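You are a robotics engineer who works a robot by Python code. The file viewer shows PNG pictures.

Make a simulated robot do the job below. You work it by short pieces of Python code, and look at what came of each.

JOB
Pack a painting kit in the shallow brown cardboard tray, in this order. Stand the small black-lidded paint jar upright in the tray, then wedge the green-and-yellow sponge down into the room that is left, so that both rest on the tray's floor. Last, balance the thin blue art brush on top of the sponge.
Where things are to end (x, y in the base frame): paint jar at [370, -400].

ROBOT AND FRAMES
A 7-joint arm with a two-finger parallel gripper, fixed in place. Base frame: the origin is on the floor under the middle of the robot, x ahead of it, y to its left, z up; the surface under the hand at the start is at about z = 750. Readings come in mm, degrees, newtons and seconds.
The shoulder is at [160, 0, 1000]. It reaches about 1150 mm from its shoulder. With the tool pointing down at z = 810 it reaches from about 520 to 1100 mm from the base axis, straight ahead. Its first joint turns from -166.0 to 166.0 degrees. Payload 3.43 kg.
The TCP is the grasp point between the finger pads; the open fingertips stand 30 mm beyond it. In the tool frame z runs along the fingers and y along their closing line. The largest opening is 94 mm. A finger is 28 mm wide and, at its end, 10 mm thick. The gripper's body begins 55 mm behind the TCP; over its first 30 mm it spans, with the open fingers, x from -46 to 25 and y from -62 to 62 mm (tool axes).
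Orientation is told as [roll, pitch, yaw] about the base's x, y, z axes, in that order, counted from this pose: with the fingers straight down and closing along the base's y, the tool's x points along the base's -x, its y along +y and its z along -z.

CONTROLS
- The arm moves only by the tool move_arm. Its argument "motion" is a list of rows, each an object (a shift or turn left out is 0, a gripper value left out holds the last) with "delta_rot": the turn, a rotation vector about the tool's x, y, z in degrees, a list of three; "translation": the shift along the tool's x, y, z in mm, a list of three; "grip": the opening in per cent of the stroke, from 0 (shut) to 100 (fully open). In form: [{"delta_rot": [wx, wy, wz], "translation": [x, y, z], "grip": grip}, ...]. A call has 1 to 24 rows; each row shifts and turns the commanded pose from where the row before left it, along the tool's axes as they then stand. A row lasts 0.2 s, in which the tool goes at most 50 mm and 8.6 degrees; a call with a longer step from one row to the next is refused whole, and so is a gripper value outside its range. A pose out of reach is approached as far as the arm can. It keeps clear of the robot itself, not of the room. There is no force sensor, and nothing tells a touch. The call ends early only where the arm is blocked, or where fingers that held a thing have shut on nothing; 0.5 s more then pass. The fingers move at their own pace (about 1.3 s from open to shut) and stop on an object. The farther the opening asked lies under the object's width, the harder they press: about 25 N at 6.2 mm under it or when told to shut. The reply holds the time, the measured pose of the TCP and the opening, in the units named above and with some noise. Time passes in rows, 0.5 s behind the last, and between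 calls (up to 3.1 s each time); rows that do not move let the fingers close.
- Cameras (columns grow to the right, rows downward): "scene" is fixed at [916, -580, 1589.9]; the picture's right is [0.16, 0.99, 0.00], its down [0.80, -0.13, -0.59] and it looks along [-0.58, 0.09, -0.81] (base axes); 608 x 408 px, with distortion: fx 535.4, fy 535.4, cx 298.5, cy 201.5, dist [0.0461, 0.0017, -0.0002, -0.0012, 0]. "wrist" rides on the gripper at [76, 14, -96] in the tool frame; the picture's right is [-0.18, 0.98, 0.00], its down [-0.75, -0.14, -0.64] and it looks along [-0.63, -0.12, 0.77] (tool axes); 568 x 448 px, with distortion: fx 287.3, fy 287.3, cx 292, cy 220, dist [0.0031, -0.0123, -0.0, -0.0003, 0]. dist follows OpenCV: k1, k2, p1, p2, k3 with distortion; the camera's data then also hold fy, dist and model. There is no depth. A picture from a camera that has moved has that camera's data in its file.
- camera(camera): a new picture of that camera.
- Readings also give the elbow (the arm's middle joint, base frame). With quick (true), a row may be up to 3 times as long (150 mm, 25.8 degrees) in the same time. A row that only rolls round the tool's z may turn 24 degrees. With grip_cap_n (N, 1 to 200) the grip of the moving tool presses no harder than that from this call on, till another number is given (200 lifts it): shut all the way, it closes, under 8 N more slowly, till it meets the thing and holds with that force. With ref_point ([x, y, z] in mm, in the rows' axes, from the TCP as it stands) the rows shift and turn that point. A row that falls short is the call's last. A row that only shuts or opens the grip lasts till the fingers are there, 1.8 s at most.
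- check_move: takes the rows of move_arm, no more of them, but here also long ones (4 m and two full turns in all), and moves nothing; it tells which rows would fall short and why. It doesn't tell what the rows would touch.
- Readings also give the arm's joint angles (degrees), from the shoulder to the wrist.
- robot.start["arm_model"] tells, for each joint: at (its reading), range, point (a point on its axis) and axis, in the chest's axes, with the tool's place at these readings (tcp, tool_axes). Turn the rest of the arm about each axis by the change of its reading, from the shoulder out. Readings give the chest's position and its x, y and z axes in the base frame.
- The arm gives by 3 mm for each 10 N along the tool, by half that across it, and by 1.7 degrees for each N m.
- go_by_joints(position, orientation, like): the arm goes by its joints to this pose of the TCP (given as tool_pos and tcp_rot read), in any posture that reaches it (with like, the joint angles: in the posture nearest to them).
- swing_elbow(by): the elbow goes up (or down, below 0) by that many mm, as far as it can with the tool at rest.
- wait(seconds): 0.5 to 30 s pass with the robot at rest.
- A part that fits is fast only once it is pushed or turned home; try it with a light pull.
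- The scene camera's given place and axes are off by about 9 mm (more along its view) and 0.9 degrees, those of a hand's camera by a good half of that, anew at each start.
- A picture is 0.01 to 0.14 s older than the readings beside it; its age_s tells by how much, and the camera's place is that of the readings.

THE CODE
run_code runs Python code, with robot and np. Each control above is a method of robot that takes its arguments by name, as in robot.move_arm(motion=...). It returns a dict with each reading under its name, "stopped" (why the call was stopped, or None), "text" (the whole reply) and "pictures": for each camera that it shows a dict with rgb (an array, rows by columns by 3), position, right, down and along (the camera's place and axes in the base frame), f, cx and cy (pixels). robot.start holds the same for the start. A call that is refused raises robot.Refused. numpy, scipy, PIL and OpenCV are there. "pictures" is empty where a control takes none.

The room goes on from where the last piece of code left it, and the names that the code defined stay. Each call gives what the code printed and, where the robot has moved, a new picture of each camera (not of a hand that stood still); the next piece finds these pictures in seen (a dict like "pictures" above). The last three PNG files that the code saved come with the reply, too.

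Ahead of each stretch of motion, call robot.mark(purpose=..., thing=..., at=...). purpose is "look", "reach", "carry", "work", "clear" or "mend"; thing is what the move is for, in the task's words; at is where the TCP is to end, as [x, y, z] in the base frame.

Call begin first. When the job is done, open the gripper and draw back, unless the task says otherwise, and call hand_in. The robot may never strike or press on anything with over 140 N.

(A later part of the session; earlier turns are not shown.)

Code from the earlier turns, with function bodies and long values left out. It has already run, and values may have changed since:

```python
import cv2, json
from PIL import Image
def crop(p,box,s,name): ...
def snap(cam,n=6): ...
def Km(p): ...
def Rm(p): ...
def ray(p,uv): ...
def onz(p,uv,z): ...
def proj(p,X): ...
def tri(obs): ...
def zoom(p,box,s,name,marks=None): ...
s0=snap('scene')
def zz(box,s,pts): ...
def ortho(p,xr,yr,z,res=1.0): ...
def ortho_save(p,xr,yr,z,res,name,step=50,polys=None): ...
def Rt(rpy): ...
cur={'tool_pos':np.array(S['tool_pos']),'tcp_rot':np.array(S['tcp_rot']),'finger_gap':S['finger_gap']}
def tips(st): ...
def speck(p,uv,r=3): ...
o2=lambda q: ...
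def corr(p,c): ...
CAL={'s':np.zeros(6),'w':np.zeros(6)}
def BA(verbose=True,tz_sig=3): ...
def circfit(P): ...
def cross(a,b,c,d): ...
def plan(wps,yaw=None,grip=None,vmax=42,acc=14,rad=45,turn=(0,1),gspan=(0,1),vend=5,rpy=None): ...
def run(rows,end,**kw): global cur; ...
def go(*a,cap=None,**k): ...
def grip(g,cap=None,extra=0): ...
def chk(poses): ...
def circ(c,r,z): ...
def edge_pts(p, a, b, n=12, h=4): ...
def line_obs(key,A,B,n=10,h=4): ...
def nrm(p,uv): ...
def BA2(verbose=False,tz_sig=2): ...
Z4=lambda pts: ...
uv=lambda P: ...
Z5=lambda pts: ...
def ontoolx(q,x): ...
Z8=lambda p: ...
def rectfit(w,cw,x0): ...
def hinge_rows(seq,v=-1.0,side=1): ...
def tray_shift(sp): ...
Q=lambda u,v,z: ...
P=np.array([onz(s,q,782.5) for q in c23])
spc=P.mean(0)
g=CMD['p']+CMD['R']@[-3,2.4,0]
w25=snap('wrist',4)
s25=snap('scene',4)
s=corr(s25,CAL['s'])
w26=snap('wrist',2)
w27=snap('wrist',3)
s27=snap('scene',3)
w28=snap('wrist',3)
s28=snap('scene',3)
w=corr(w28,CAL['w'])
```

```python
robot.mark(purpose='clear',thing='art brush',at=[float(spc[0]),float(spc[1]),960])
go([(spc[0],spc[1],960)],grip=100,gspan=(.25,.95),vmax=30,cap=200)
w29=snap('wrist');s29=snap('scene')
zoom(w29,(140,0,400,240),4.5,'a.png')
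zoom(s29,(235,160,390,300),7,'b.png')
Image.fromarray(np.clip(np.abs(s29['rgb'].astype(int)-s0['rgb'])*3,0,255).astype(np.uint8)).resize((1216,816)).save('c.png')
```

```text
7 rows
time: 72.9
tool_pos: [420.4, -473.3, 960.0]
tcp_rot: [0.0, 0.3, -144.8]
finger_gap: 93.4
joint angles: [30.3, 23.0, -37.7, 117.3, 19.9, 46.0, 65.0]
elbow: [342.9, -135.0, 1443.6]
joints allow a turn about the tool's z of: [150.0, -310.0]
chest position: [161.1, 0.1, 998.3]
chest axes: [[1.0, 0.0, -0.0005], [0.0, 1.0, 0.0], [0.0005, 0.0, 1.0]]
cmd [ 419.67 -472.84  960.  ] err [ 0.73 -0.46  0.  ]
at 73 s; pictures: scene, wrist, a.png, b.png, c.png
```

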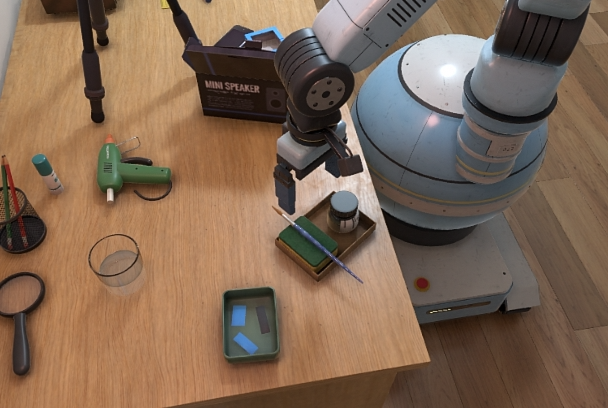

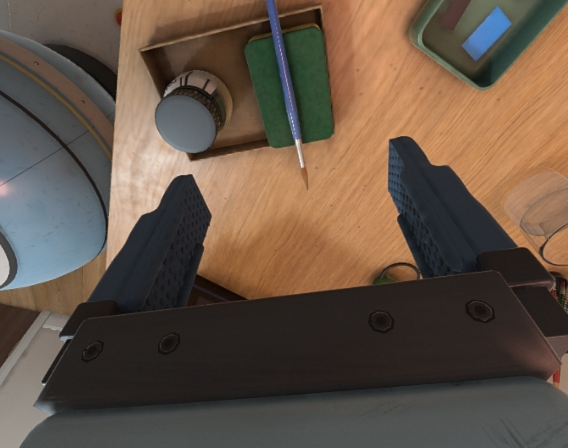

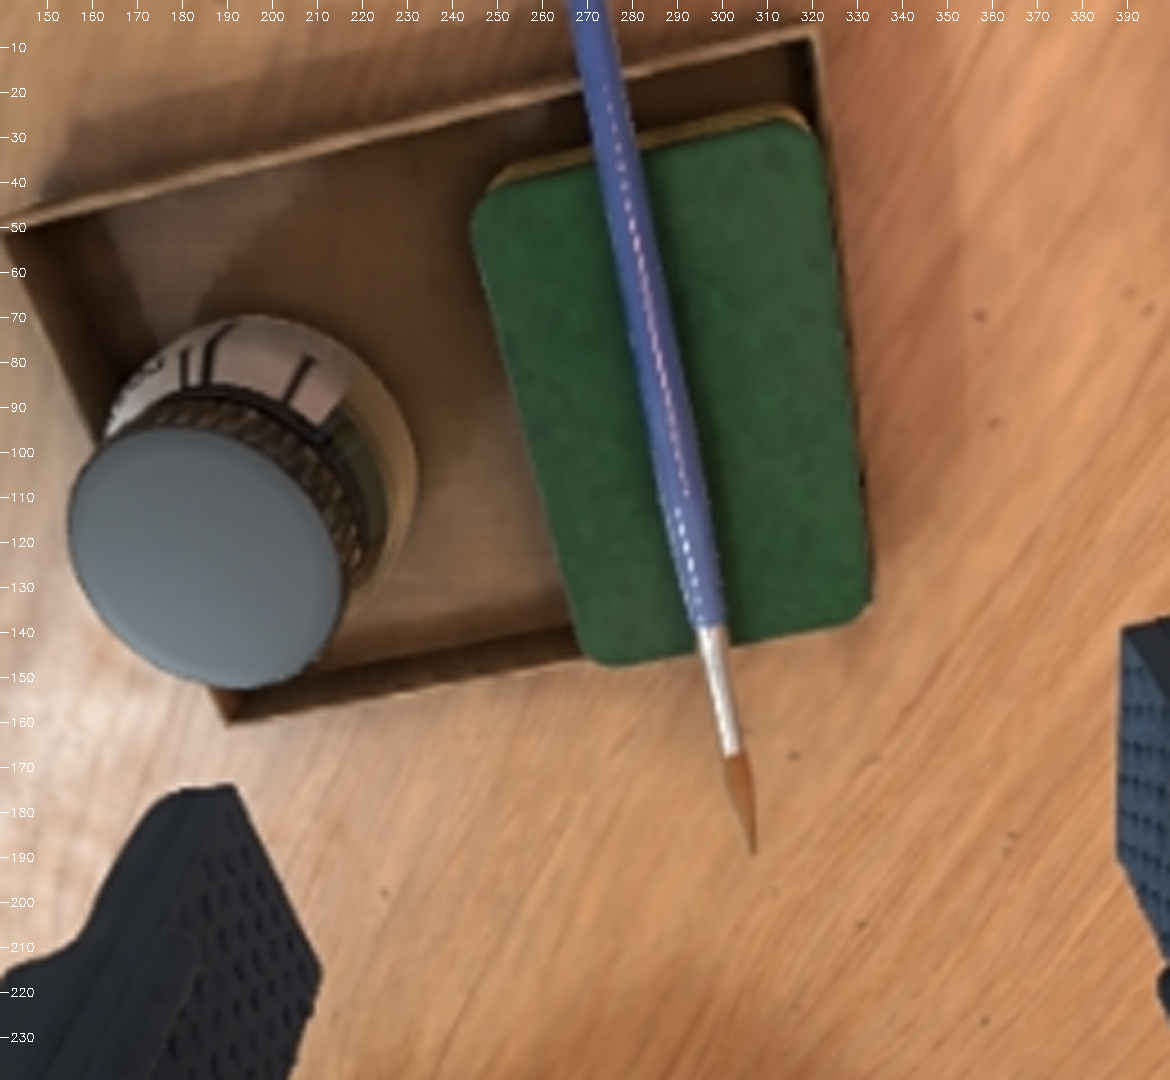

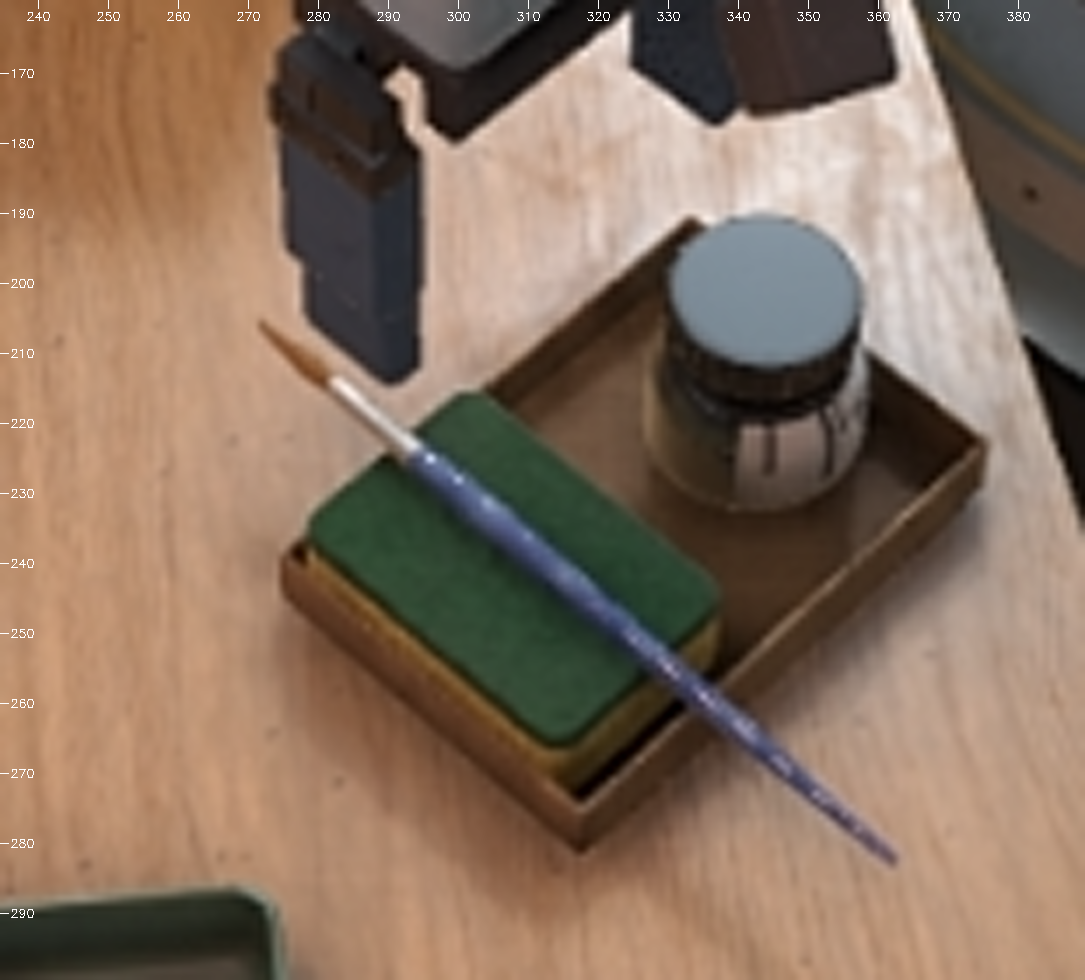

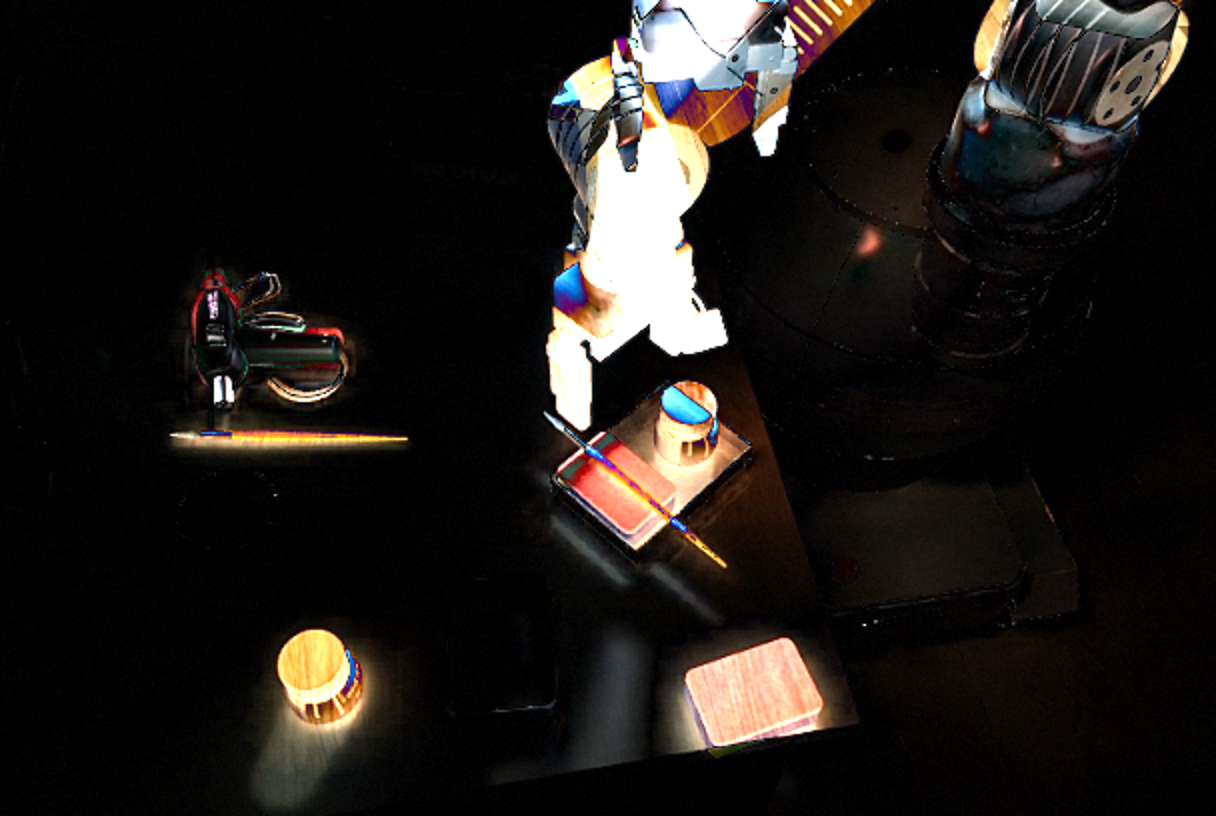

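```python
robot.wait(seconds=3)
w30=snap('wrist');s30=snap('scene')
g_=lambda p,b:cv2.cvtColor(p['rgb'][b[1]:b[3],b[0]:b[2]],cv2.COLOR_RGB2GRAY).astype(np.float32)
def blue_c(p):
    a=p['rgb'][0:140,250:320].astype(float);m=np.clip(a[...,2]-a[...,1]-10,0,20);return [(m[i:i+20]*np.arange(70)).sum()/m[i:i+20].sum() for i in(0,60,115)]
print('brush px',np.round(blue_c(w29),2),np.round(blue_c(w30),2))
w=corr(w30,CAL['w']);s=corr(s30,CAL['s'])
print('jar',circfit([onz(w,q,817.9) for q in zz((140,0),4.5,[(180,428),(100,455),(68,530),(120,635),(240,688),(320,650),(340,570),(285,470)])]))
a=[onz(s,q,770) for q in[(104,135),(113,201)]];b=[onz(s,q,770) for q in[(108,134),(110,201)]]
print(np.array(b)-a,[np.degrees(np.arctan2(*(q[1]-q[0])[1::-1])) for q in(a,b)],tray_shift(s30))
zoom(s30,(85,125,215,235),6,'a.png')
```

```text
brush px [21.5  33.17 43.96] [21.65 33.31 44.01]
jar (array([ 369.8 , -399.05]), np.float64(24.50228023801384))
[[-1.58  8.1   0.  ]
 [-0.96 -5.6  -0.  ]] [np.float64(7.445558734032701), np.float64(3.09662505310227)] [[ 0.33  0.01  0.99]
 [ 0.48 -0.49  0.93]]
at 76 s; pictures: scene, wrist, a.png
```

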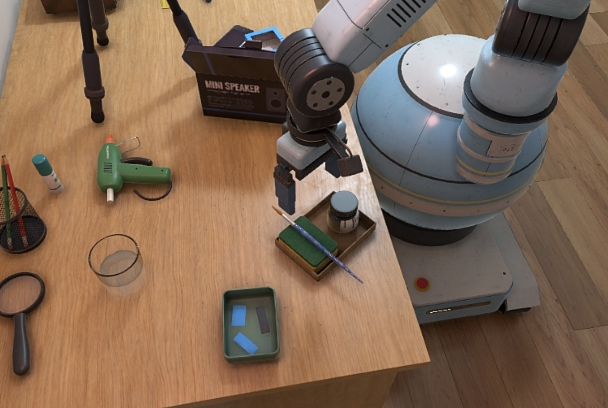

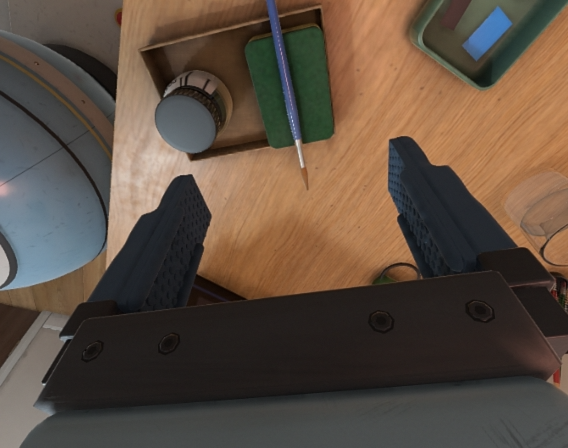

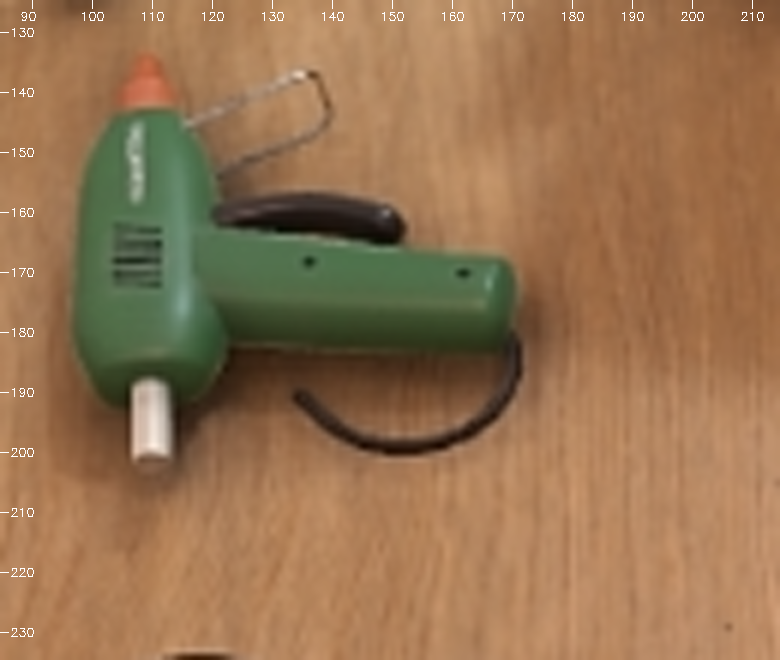

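Request:
hand_in()

```text
Handed in.
```

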